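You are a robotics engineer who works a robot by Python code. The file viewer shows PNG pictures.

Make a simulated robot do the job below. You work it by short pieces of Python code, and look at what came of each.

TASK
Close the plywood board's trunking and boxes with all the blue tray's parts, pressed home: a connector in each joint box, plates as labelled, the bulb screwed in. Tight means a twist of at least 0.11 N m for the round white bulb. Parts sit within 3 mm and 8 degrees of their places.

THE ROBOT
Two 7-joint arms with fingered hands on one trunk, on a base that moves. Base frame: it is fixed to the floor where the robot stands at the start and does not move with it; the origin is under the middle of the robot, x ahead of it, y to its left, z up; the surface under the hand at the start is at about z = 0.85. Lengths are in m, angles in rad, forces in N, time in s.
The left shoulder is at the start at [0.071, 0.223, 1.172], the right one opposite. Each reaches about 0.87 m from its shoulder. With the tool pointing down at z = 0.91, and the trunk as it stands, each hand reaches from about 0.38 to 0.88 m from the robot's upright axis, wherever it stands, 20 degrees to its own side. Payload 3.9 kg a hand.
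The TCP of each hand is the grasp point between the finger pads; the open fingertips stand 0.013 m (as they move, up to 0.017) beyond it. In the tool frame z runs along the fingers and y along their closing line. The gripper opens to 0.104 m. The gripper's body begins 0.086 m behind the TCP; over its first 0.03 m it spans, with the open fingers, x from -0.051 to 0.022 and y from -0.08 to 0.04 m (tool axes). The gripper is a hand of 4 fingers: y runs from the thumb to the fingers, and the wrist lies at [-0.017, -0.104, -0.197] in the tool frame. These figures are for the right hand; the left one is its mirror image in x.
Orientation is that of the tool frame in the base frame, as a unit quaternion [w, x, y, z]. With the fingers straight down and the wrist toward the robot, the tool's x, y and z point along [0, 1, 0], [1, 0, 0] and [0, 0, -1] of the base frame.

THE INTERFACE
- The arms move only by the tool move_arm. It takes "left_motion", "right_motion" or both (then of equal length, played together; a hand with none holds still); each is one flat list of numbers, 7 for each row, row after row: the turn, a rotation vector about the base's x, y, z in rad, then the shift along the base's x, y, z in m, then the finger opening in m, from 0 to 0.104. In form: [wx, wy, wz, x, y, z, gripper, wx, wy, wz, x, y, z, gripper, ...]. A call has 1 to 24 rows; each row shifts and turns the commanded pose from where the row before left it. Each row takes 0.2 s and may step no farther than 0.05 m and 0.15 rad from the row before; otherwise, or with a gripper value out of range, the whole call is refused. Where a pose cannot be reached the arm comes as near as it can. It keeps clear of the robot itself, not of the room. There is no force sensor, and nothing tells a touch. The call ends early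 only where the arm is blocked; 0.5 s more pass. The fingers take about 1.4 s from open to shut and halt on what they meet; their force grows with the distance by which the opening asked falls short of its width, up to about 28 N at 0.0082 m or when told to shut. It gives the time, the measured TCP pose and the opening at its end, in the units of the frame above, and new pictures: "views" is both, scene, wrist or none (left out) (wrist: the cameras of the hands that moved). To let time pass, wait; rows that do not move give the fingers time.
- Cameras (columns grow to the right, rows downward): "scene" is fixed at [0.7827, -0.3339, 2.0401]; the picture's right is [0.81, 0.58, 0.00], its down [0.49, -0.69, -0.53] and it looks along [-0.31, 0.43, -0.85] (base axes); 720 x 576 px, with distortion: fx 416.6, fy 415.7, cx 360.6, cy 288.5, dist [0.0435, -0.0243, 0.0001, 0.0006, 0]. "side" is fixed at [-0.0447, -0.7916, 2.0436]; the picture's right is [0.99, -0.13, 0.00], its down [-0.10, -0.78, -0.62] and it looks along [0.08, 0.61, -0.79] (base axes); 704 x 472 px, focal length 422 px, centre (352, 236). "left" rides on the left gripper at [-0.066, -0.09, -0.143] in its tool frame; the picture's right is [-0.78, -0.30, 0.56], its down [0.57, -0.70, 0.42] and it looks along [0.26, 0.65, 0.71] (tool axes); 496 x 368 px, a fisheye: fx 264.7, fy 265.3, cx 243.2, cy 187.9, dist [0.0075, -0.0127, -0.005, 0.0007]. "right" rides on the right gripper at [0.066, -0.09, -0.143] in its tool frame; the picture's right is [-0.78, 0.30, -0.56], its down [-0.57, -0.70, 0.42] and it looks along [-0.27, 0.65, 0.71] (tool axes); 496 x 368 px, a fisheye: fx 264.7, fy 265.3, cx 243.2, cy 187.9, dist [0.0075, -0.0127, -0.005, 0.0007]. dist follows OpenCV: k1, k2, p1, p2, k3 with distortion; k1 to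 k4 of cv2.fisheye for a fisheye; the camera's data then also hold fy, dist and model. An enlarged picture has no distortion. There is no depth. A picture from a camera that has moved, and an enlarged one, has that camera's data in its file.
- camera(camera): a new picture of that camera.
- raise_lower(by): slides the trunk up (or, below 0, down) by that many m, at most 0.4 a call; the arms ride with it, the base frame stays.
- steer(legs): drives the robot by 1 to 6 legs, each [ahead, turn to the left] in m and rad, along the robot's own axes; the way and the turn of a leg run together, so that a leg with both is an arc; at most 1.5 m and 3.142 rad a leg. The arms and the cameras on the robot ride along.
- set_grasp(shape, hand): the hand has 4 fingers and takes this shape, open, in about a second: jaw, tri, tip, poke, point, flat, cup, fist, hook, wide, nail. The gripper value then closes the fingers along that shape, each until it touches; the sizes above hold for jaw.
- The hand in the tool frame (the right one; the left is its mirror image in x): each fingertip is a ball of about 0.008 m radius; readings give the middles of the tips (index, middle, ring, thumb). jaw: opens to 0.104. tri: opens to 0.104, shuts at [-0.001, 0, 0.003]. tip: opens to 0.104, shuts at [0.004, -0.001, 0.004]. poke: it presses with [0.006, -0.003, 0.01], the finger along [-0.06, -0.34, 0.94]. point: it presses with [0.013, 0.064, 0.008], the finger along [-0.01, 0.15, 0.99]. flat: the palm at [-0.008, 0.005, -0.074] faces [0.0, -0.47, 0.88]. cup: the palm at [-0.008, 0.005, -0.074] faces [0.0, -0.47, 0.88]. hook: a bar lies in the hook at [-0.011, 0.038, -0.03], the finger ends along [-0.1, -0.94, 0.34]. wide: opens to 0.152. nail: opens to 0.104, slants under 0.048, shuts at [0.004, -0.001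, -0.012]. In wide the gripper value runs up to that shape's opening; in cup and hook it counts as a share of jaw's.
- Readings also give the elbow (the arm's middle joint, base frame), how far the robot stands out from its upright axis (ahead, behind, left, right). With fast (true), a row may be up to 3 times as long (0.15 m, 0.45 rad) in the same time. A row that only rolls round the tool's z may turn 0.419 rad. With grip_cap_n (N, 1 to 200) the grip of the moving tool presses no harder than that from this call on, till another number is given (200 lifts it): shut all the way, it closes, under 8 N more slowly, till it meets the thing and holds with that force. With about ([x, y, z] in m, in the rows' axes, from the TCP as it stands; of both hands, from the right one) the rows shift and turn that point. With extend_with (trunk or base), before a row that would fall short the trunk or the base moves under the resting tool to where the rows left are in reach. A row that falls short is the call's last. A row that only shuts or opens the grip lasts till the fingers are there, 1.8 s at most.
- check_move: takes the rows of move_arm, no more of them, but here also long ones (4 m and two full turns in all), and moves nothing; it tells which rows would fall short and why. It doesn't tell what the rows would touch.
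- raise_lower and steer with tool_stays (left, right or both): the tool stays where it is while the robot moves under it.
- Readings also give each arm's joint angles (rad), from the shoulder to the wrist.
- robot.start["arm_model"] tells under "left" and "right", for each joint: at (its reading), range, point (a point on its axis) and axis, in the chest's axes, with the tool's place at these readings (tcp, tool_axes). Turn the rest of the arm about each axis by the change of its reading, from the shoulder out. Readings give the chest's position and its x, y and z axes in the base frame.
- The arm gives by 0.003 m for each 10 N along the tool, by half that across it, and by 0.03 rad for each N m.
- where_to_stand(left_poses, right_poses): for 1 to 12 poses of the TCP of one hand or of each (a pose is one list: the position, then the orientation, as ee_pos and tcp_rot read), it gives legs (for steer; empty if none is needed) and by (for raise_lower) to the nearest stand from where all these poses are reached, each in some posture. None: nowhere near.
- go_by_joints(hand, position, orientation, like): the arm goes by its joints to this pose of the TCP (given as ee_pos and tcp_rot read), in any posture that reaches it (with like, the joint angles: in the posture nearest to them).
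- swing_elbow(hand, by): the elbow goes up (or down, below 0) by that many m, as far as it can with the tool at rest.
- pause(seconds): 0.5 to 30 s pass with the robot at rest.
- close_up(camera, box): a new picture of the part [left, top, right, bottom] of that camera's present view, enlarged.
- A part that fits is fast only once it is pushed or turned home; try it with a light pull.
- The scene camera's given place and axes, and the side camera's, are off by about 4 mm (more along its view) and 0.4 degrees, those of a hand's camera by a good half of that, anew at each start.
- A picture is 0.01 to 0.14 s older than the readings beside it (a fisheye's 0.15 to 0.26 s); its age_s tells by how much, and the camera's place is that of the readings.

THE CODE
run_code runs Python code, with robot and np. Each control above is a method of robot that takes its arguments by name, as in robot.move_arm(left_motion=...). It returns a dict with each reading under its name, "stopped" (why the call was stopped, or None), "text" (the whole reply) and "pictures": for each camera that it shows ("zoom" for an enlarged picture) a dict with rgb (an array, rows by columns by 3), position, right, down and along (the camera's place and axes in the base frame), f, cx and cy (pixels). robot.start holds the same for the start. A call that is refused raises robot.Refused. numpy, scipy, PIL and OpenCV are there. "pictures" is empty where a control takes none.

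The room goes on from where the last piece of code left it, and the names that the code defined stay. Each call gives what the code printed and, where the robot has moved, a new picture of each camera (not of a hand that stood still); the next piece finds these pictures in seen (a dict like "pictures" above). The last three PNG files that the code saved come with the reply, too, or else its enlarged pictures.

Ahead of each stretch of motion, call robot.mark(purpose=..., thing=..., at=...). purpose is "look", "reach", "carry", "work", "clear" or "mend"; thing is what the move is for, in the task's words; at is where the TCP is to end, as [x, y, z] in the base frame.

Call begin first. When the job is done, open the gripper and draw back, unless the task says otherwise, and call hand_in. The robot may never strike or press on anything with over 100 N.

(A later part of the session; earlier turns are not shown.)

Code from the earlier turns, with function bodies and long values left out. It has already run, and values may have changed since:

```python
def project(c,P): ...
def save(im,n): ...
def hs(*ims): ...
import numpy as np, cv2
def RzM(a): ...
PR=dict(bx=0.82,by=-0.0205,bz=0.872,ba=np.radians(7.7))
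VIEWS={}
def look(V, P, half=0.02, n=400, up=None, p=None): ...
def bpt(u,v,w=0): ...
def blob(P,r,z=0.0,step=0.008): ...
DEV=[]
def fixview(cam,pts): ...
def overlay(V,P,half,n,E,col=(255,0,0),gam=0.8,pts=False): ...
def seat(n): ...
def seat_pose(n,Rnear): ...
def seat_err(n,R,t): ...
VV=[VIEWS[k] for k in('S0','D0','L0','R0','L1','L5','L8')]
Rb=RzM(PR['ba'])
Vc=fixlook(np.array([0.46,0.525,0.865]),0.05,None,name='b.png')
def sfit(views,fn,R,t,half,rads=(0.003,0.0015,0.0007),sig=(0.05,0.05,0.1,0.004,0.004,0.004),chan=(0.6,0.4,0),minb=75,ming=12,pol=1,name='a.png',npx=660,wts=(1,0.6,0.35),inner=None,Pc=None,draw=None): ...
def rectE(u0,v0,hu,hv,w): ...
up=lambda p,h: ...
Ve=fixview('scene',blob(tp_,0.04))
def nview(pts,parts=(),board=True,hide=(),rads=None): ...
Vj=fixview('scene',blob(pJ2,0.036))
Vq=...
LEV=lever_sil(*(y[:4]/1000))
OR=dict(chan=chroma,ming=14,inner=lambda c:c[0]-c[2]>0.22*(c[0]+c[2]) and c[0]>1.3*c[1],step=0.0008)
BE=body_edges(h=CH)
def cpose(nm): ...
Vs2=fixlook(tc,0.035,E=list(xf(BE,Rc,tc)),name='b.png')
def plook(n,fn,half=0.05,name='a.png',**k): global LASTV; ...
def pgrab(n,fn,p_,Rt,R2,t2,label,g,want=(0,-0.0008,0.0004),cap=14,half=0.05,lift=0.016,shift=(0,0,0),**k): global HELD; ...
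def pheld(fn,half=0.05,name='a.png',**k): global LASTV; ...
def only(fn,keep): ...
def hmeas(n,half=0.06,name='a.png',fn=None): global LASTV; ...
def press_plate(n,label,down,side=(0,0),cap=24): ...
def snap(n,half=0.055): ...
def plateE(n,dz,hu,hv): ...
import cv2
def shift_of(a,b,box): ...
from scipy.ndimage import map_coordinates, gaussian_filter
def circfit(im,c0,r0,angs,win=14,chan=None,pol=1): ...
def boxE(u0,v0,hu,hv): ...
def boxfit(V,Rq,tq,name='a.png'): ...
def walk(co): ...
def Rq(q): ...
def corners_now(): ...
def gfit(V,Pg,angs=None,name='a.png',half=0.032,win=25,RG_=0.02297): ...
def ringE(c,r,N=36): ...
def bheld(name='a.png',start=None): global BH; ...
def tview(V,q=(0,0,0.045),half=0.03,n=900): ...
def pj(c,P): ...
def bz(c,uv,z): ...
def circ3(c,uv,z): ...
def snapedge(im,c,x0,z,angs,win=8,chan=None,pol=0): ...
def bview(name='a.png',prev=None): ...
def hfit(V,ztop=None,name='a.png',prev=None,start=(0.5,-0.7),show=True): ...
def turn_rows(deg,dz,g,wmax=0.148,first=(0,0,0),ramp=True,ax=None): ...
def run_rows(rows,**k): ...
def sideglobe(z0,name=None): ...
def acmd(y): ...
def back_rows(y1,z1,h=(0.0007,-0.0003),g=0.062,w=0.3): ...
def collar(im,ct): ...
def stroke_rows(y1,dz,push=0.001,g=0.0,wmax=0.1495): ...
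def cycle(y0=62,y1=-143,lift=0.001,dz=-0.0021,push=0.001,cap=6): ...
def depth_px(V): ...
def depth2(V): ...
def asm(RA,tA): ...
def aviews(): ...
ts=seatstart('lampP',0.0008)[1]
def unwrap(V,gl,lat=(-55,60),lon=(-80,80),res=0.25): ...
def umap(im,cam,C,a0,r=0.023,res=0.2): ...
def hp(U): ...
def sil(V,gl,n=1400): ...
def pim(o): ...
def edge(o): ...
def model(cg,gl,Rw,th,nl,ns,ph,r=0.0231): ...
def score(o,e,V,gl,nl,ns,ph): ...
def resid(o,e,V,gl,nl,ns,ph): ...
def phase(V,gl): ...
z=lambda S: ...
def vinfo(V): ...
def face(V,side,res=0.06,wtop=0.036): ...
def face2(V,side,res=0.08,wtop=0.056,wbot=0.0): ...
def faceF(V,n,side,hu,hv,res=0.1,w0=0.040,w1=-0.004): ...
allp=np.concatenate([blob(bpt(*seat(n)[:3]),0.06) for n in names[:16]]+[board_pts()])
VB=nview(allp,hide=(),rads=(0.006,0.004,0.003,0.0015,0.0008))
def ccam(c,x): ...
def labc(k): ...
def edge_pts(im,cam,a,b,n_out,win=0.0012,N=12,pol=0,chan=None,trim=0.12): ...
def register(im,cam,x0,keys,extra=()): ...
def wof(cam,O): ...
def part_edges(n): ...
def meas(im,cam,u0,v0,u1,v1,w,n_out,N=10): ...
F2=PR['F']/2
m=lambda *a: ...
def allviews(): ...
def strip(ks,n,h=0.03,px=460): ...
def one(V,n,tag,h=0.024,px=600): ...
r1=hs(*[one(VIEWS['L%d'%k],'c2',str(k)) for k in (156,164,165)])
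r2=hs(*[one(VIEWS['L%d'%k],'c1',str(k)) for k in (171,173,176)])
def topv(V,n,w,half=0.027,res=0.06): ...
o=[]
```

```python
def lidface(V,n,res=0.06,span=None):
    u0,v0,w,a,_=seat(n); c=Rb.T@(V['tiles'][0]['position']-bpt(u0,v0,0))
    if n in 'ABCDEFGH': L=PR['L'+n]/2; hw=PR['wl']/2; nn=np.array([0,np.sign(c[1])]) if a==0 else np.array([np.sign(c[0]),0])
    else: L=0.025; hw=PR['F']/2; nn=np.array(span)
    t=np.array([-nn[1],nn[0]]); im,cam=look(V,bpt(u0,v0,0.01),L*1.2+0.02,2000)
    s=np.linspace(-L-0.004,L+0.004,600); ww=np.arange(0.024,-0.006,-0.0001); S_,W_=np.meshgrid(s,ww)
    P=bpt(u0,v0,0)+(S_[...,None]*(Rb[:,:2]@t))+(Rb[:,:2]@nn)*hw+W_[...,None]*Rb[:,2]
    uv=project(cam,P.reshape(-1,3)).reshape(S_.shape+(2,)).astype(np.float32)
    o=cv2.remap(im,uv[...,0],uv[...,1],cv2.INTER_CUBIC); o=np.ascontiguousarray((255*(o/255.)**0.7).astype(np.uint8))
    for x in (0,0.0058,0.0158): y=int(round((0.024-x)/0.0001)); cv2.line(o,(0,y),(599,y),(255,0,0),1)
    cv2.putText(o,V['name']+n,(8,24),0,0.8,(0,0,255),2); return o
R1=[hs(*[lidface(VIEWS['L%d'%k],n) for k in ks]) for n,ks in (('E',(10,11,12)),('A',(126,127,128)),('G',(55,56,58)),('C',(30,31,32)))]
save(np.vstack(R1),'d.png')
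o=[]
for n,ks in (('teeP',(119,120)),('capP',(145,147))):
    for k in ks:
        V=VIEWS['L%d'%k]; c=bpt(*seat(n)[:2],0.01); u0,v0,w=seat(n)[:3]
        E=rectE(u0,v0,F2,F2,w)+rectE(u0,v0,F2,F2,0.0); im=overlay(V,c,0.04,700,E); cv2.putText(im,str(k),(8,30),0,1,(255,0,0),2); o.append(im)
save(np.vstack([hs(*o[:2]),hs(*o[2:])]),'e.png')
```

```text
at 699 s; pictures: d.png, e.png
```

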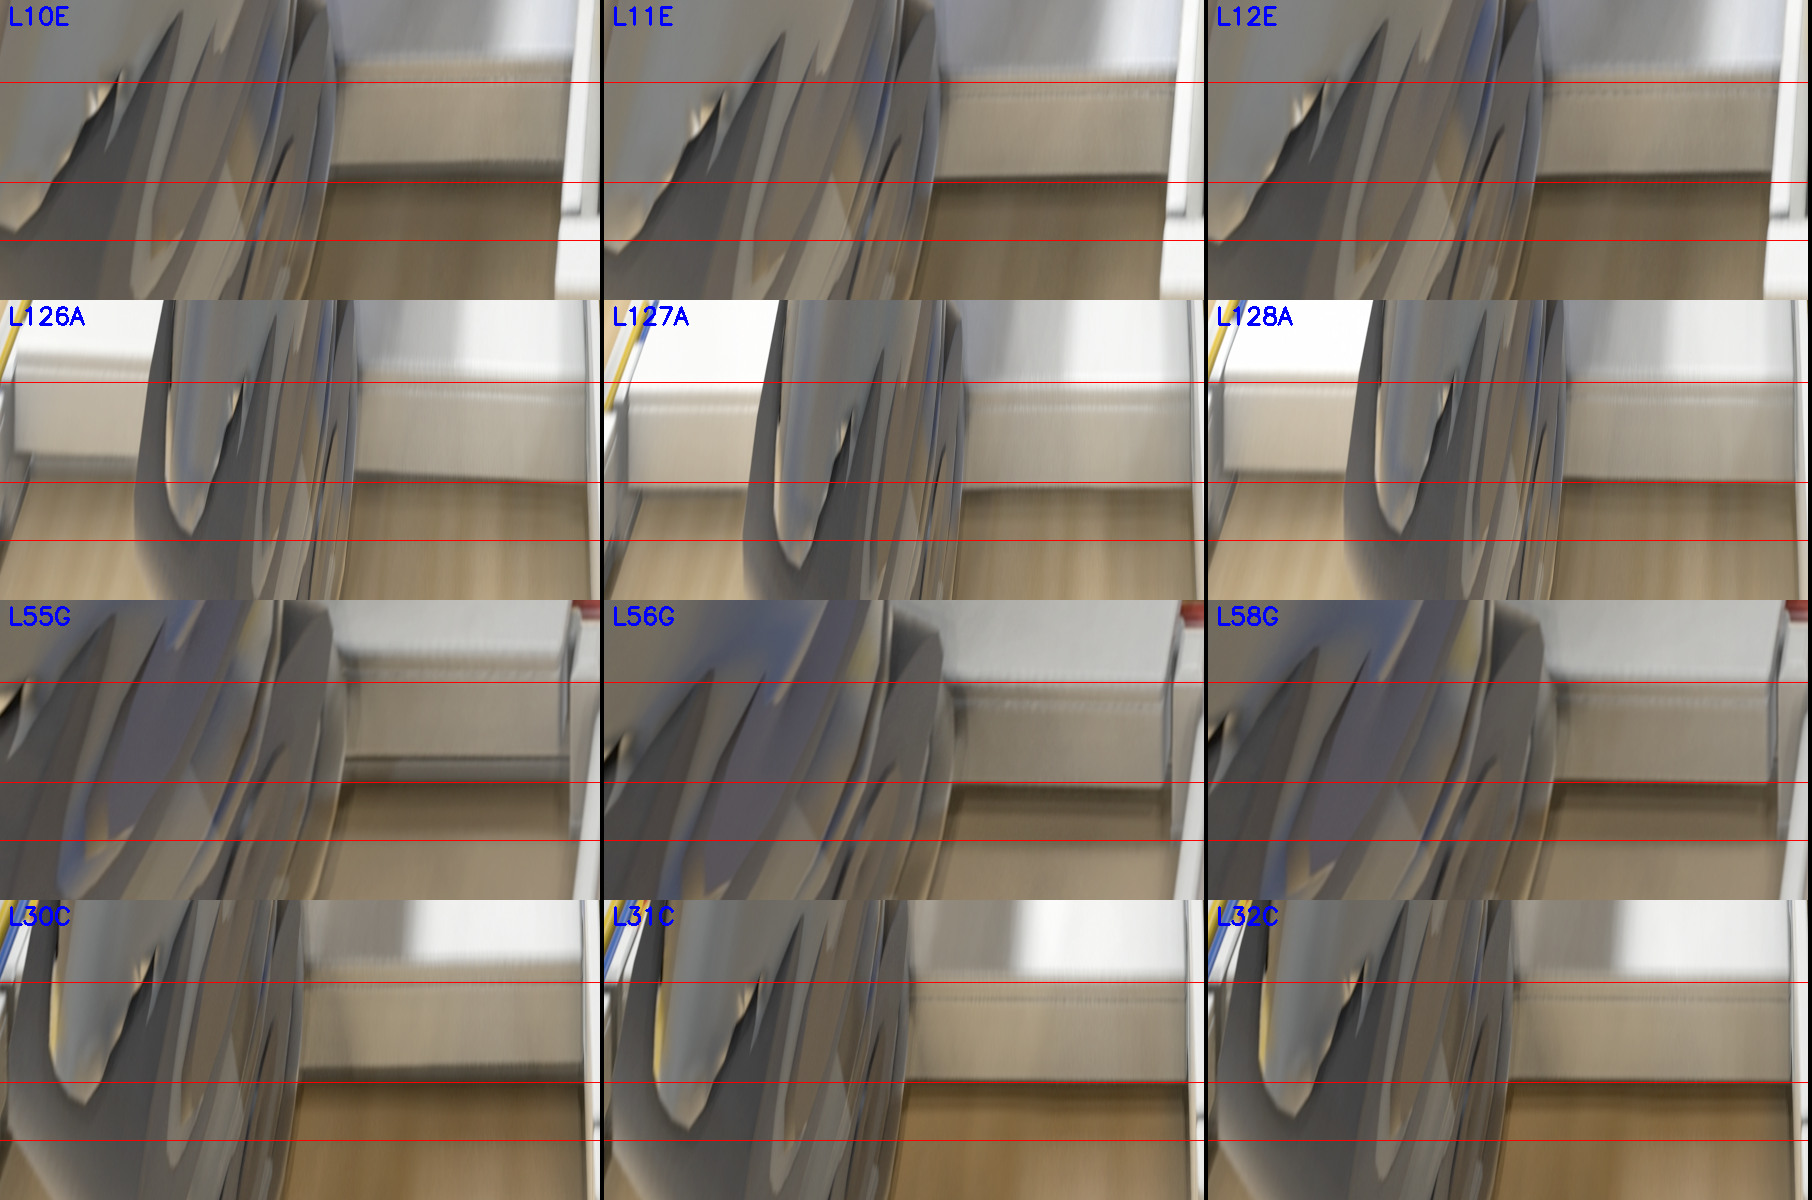

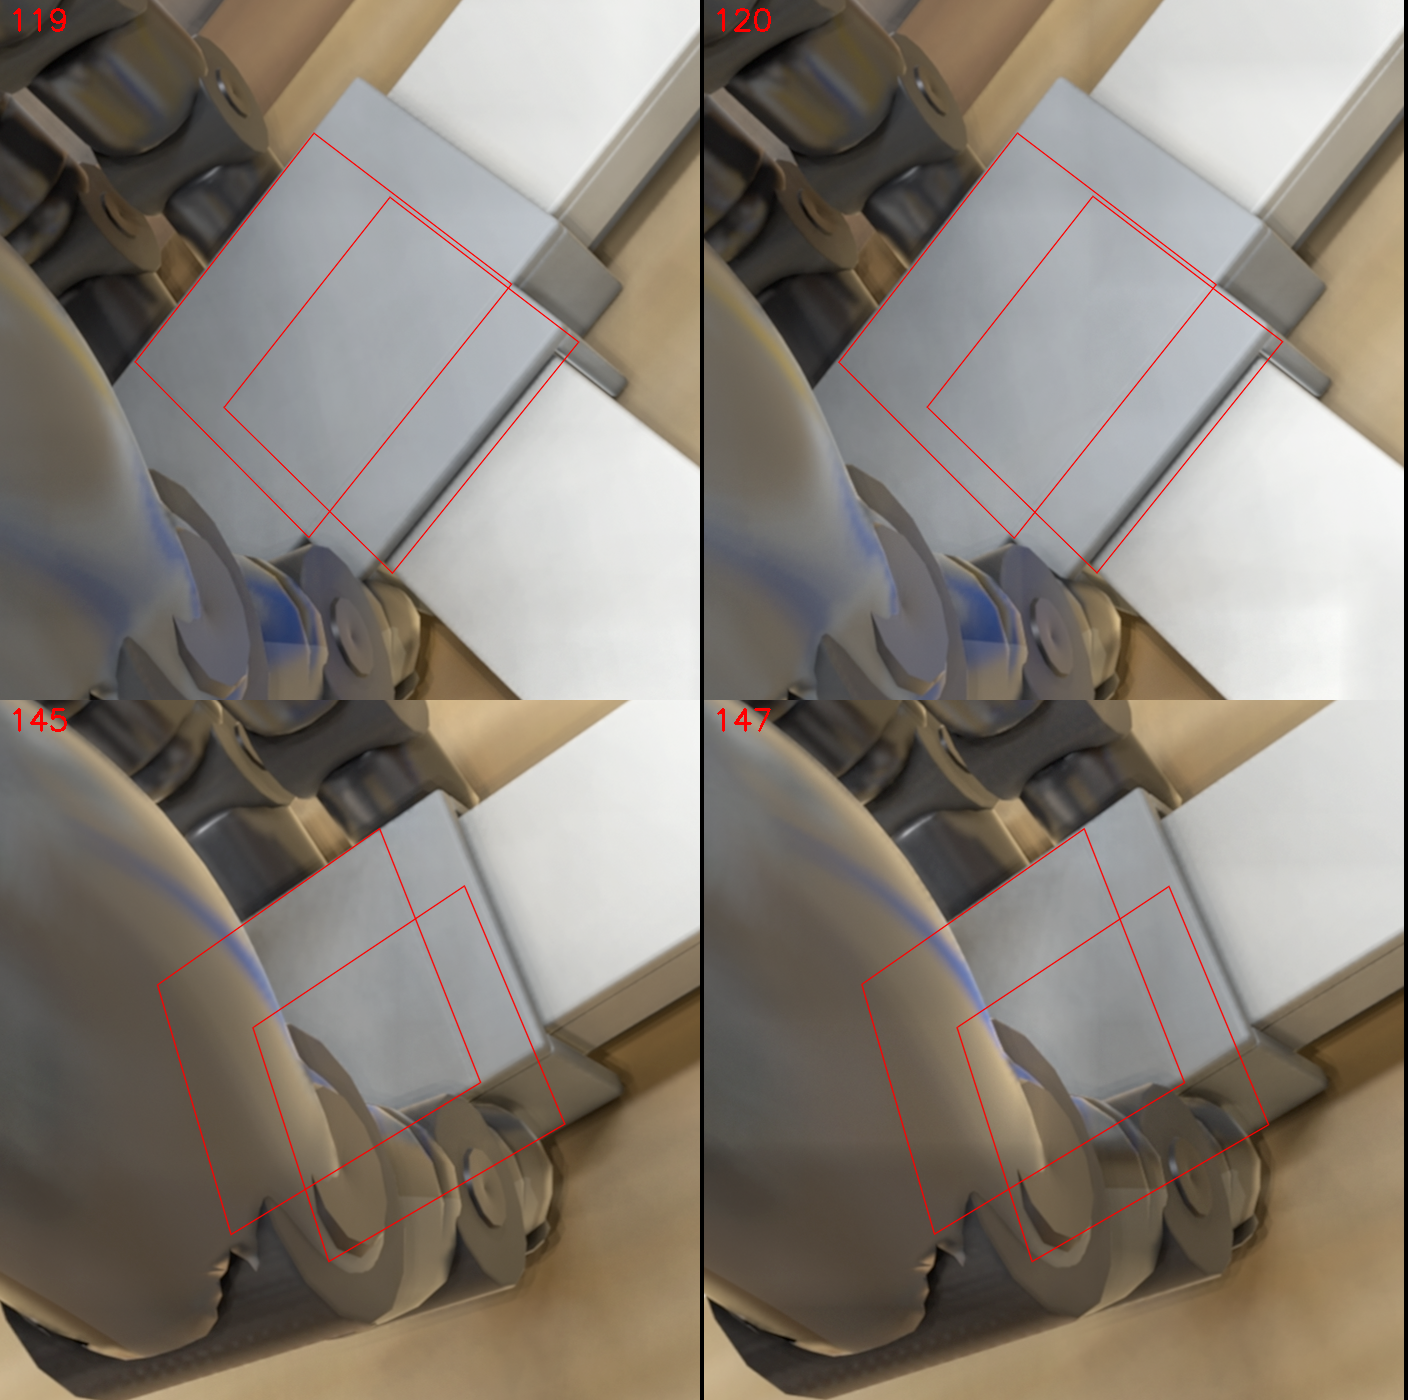

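```python
o=[]
for c in ('scene','side'):
    r_=robot.camera(camera=c); now=r_['pictures'][c]['rgb']; st0=robot.start['pictures'][c]['rgb']
    d=np.abs(gaussian_filter(now.astype(float),(1,1,0))*st0.mean()/now.mean()-gaussian_filter(st0.astype(float),(1,1,0))).max(2)
    row=hs(st0,now,np.dstack([np.clip(d*3,0,255).astype(np.uint8)]*3)); o.append(cv2.resize(row,(1900,int(row.shape[0]*1900/row.shape[1]))))
save(np.vstack(o),'d.png')
cB_=bpt(-0.12,-0.075,0.01); Vt=fixview('scene',np.concatenate([blob(bpt(u,v,0.01),0.1) for u in (-0.22,-0.1,0) for v in (-0.25,-0.1,0.08)]))
save(look(Vt,cB_,0.27,1300)[0],'e.png')
print(r_.get('left_finger_gap'), r_.get('right_finger_gap'), r_.get('left_ee_pos'))
cs=bpt(0,0.119,0.03); save(hs(look(VV[0],cs,0.05,500)[0],look(fixview('scene',blob(cs,0.06)),cs,0.05,500)[0]),'f.png')
```

```text
None None None
at 707 s; pictures: d.png, e.png, f.png
```

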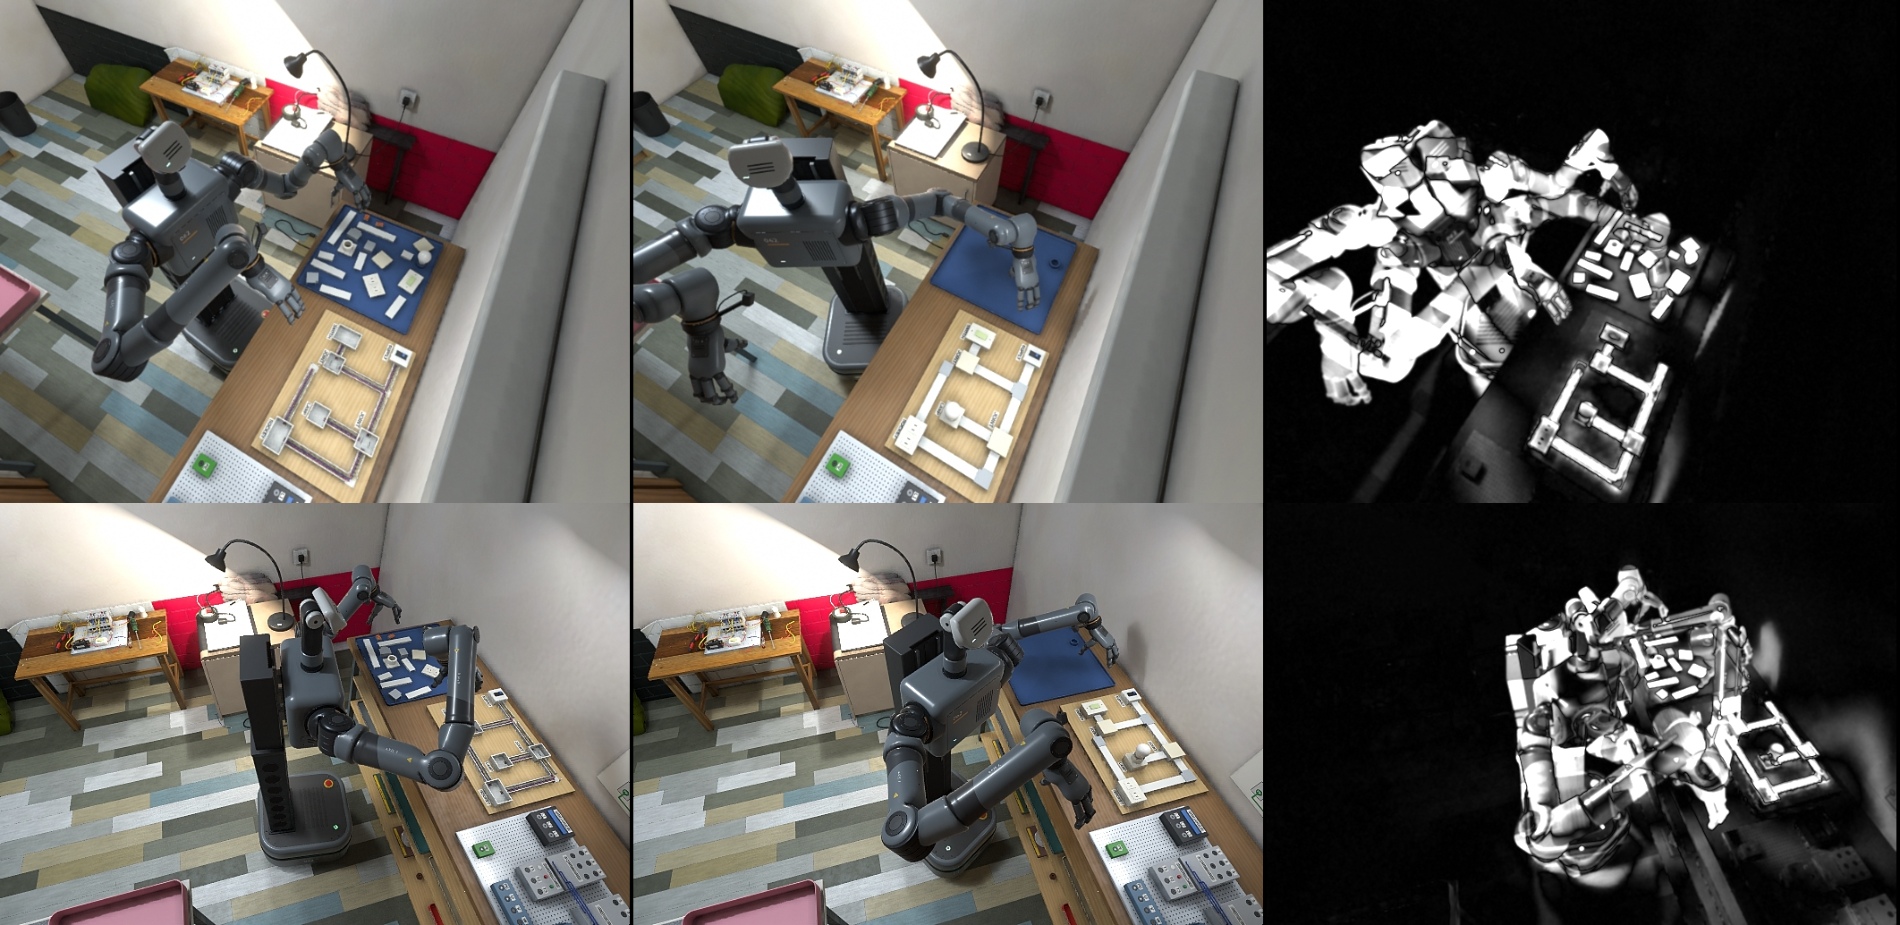

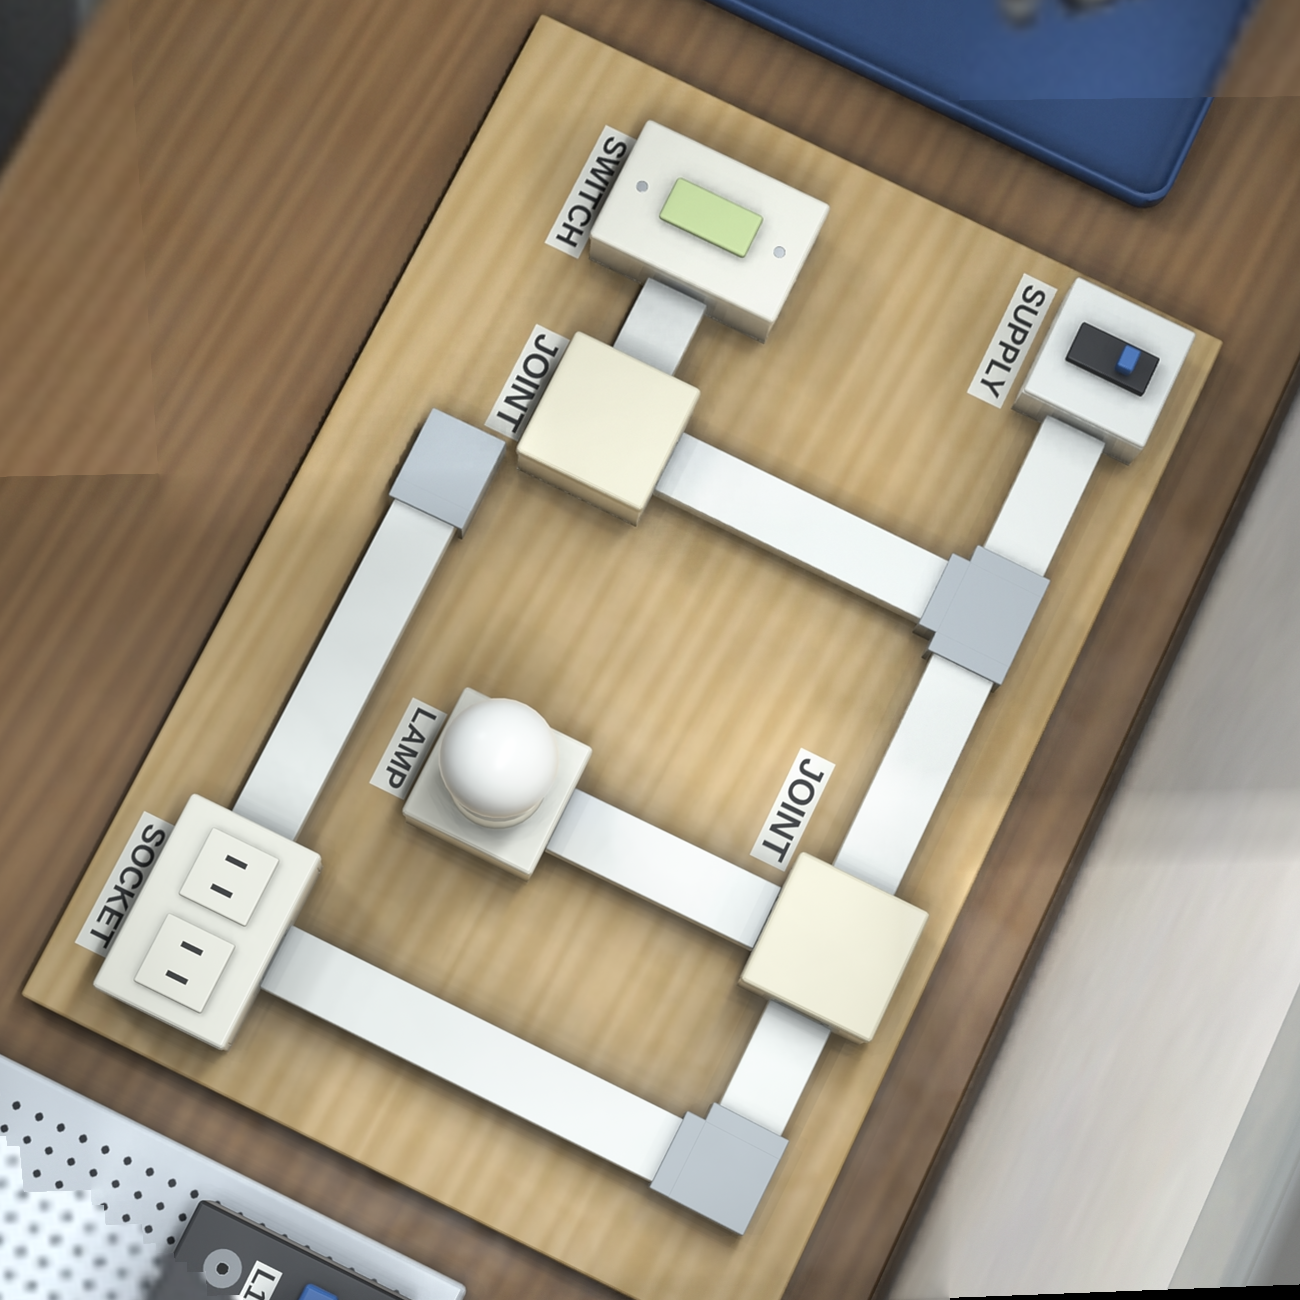

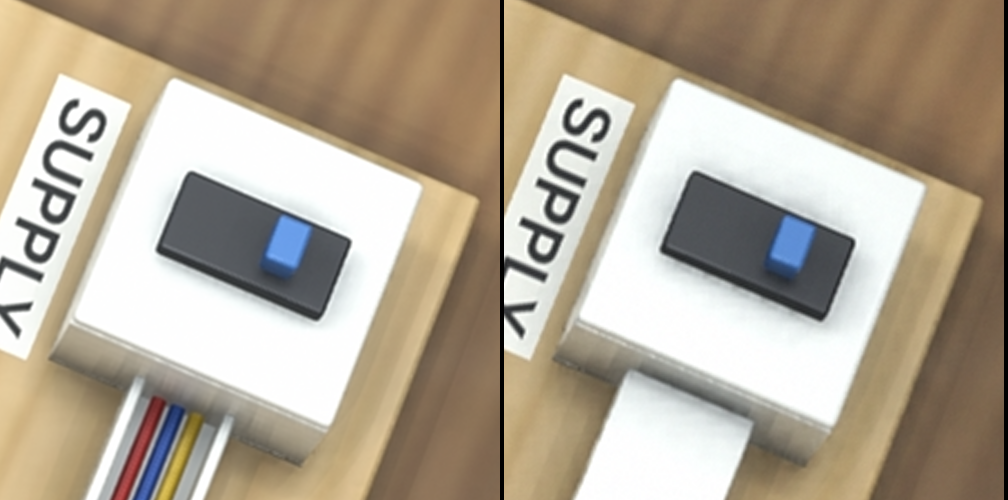

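```python
r=robot.pause(seconds=0.5); print(r['time'],r['left_ee_pos'],r['left_finger_gap'],r['left_fingertips'],r['right_finger_gap'],r['stopped'])
VC_=nview(allp,hide=(),rads=(0.001,))
def raw_same(Va_,Vb_,P,h):
    for i in range(6): PR['%s.%d'%(Vb_['name'],i)]=PR['%s.%d'%(Va_['name'],i)]
    return look(Va_,P,h,800,up=(0,0,1))[0],look(Vb_,P,h,800,up=(0,0,1))[0]
a_,b_=raw_same(VB,VC_,up(ts,0.028),0.065); save(hs(a_,b_),'d.png')
print(shift_of(a_,b_,(250,100,550,420)),shift_of(a_,b_,(150,520,650,760)))
```

```text
709.9 [0.6691, 0.2044, 1.0052] 0.0937 [[-0.0118, 0.0591, 0.0032], [0.0111, 0.0598, 0.0039], [0.0346, 0.0598, 0.0011], [0.0004, -0.0604, 0.0009]] 0.1037 None
L256 149 med 0.107 d [-1.32 -0.87  0.59 -1.5   3.03 -2.41]
L256 seen-cmd [-1.02  3.82  1.28] rot [ 1.5 -0.4  0.7]
(array([ 0.  , -0.01], dtype=float32), 1.0) (array([ 0.02, -0.  ], dtype=float32), 0.997)
at 712 s; pictures: scene, side, d.png
```

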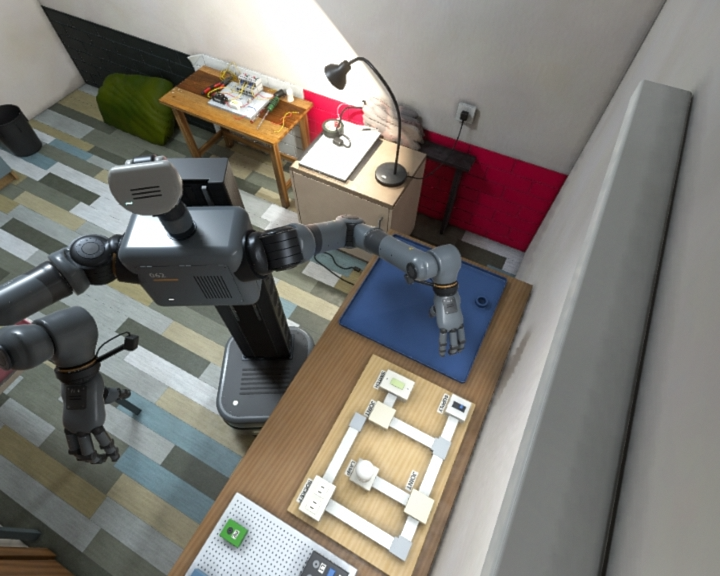

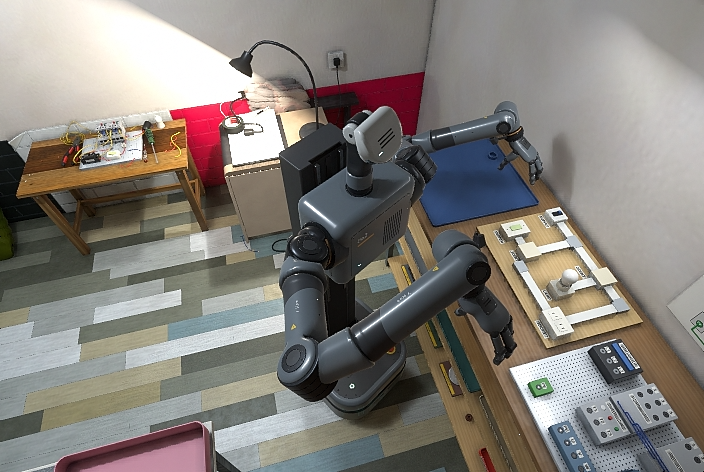

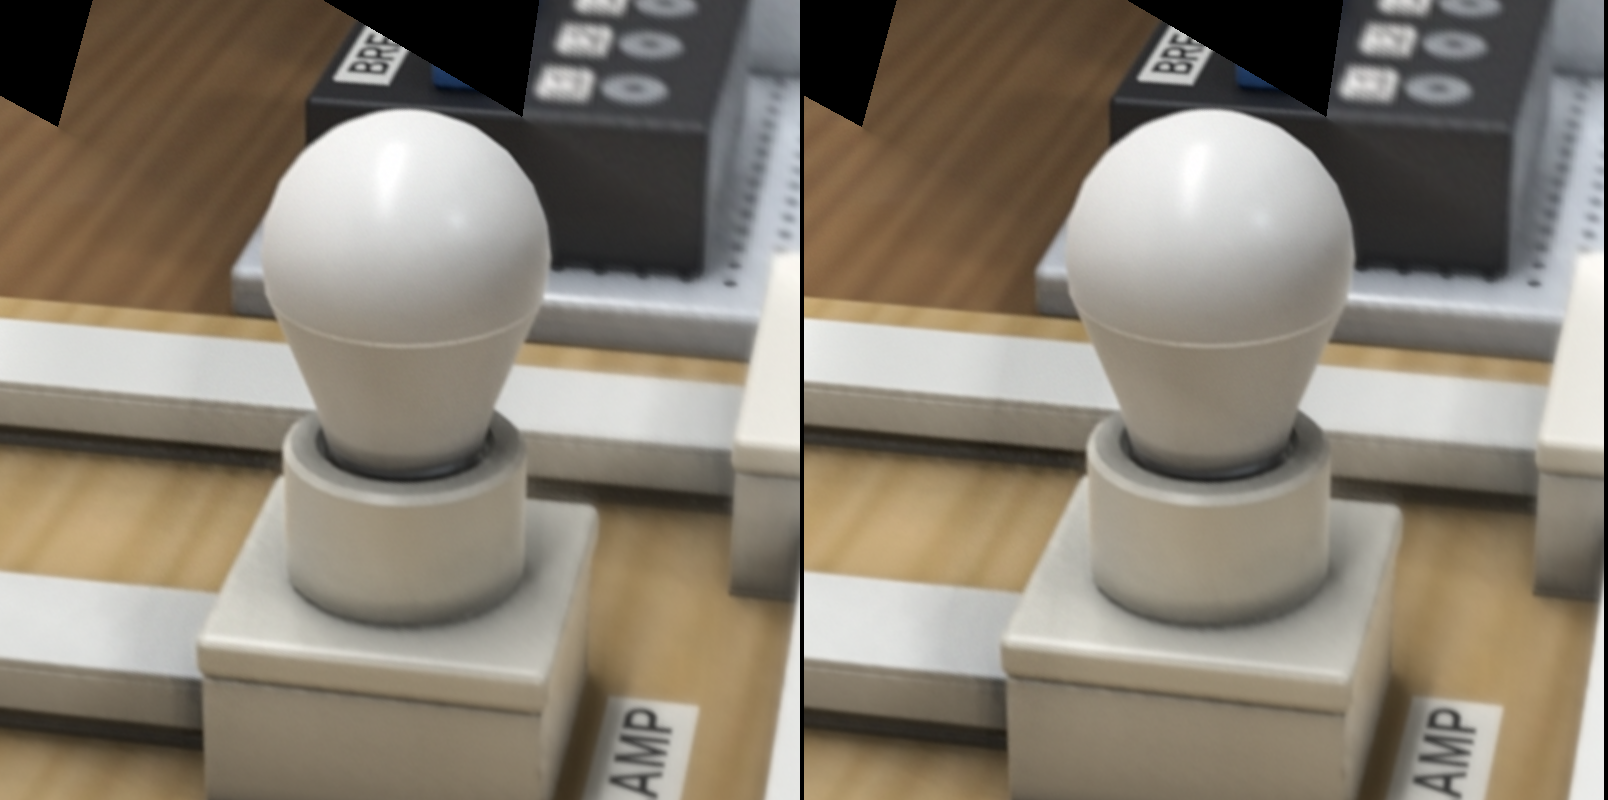

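Request:
hand_in()

```text
Handed in.
```

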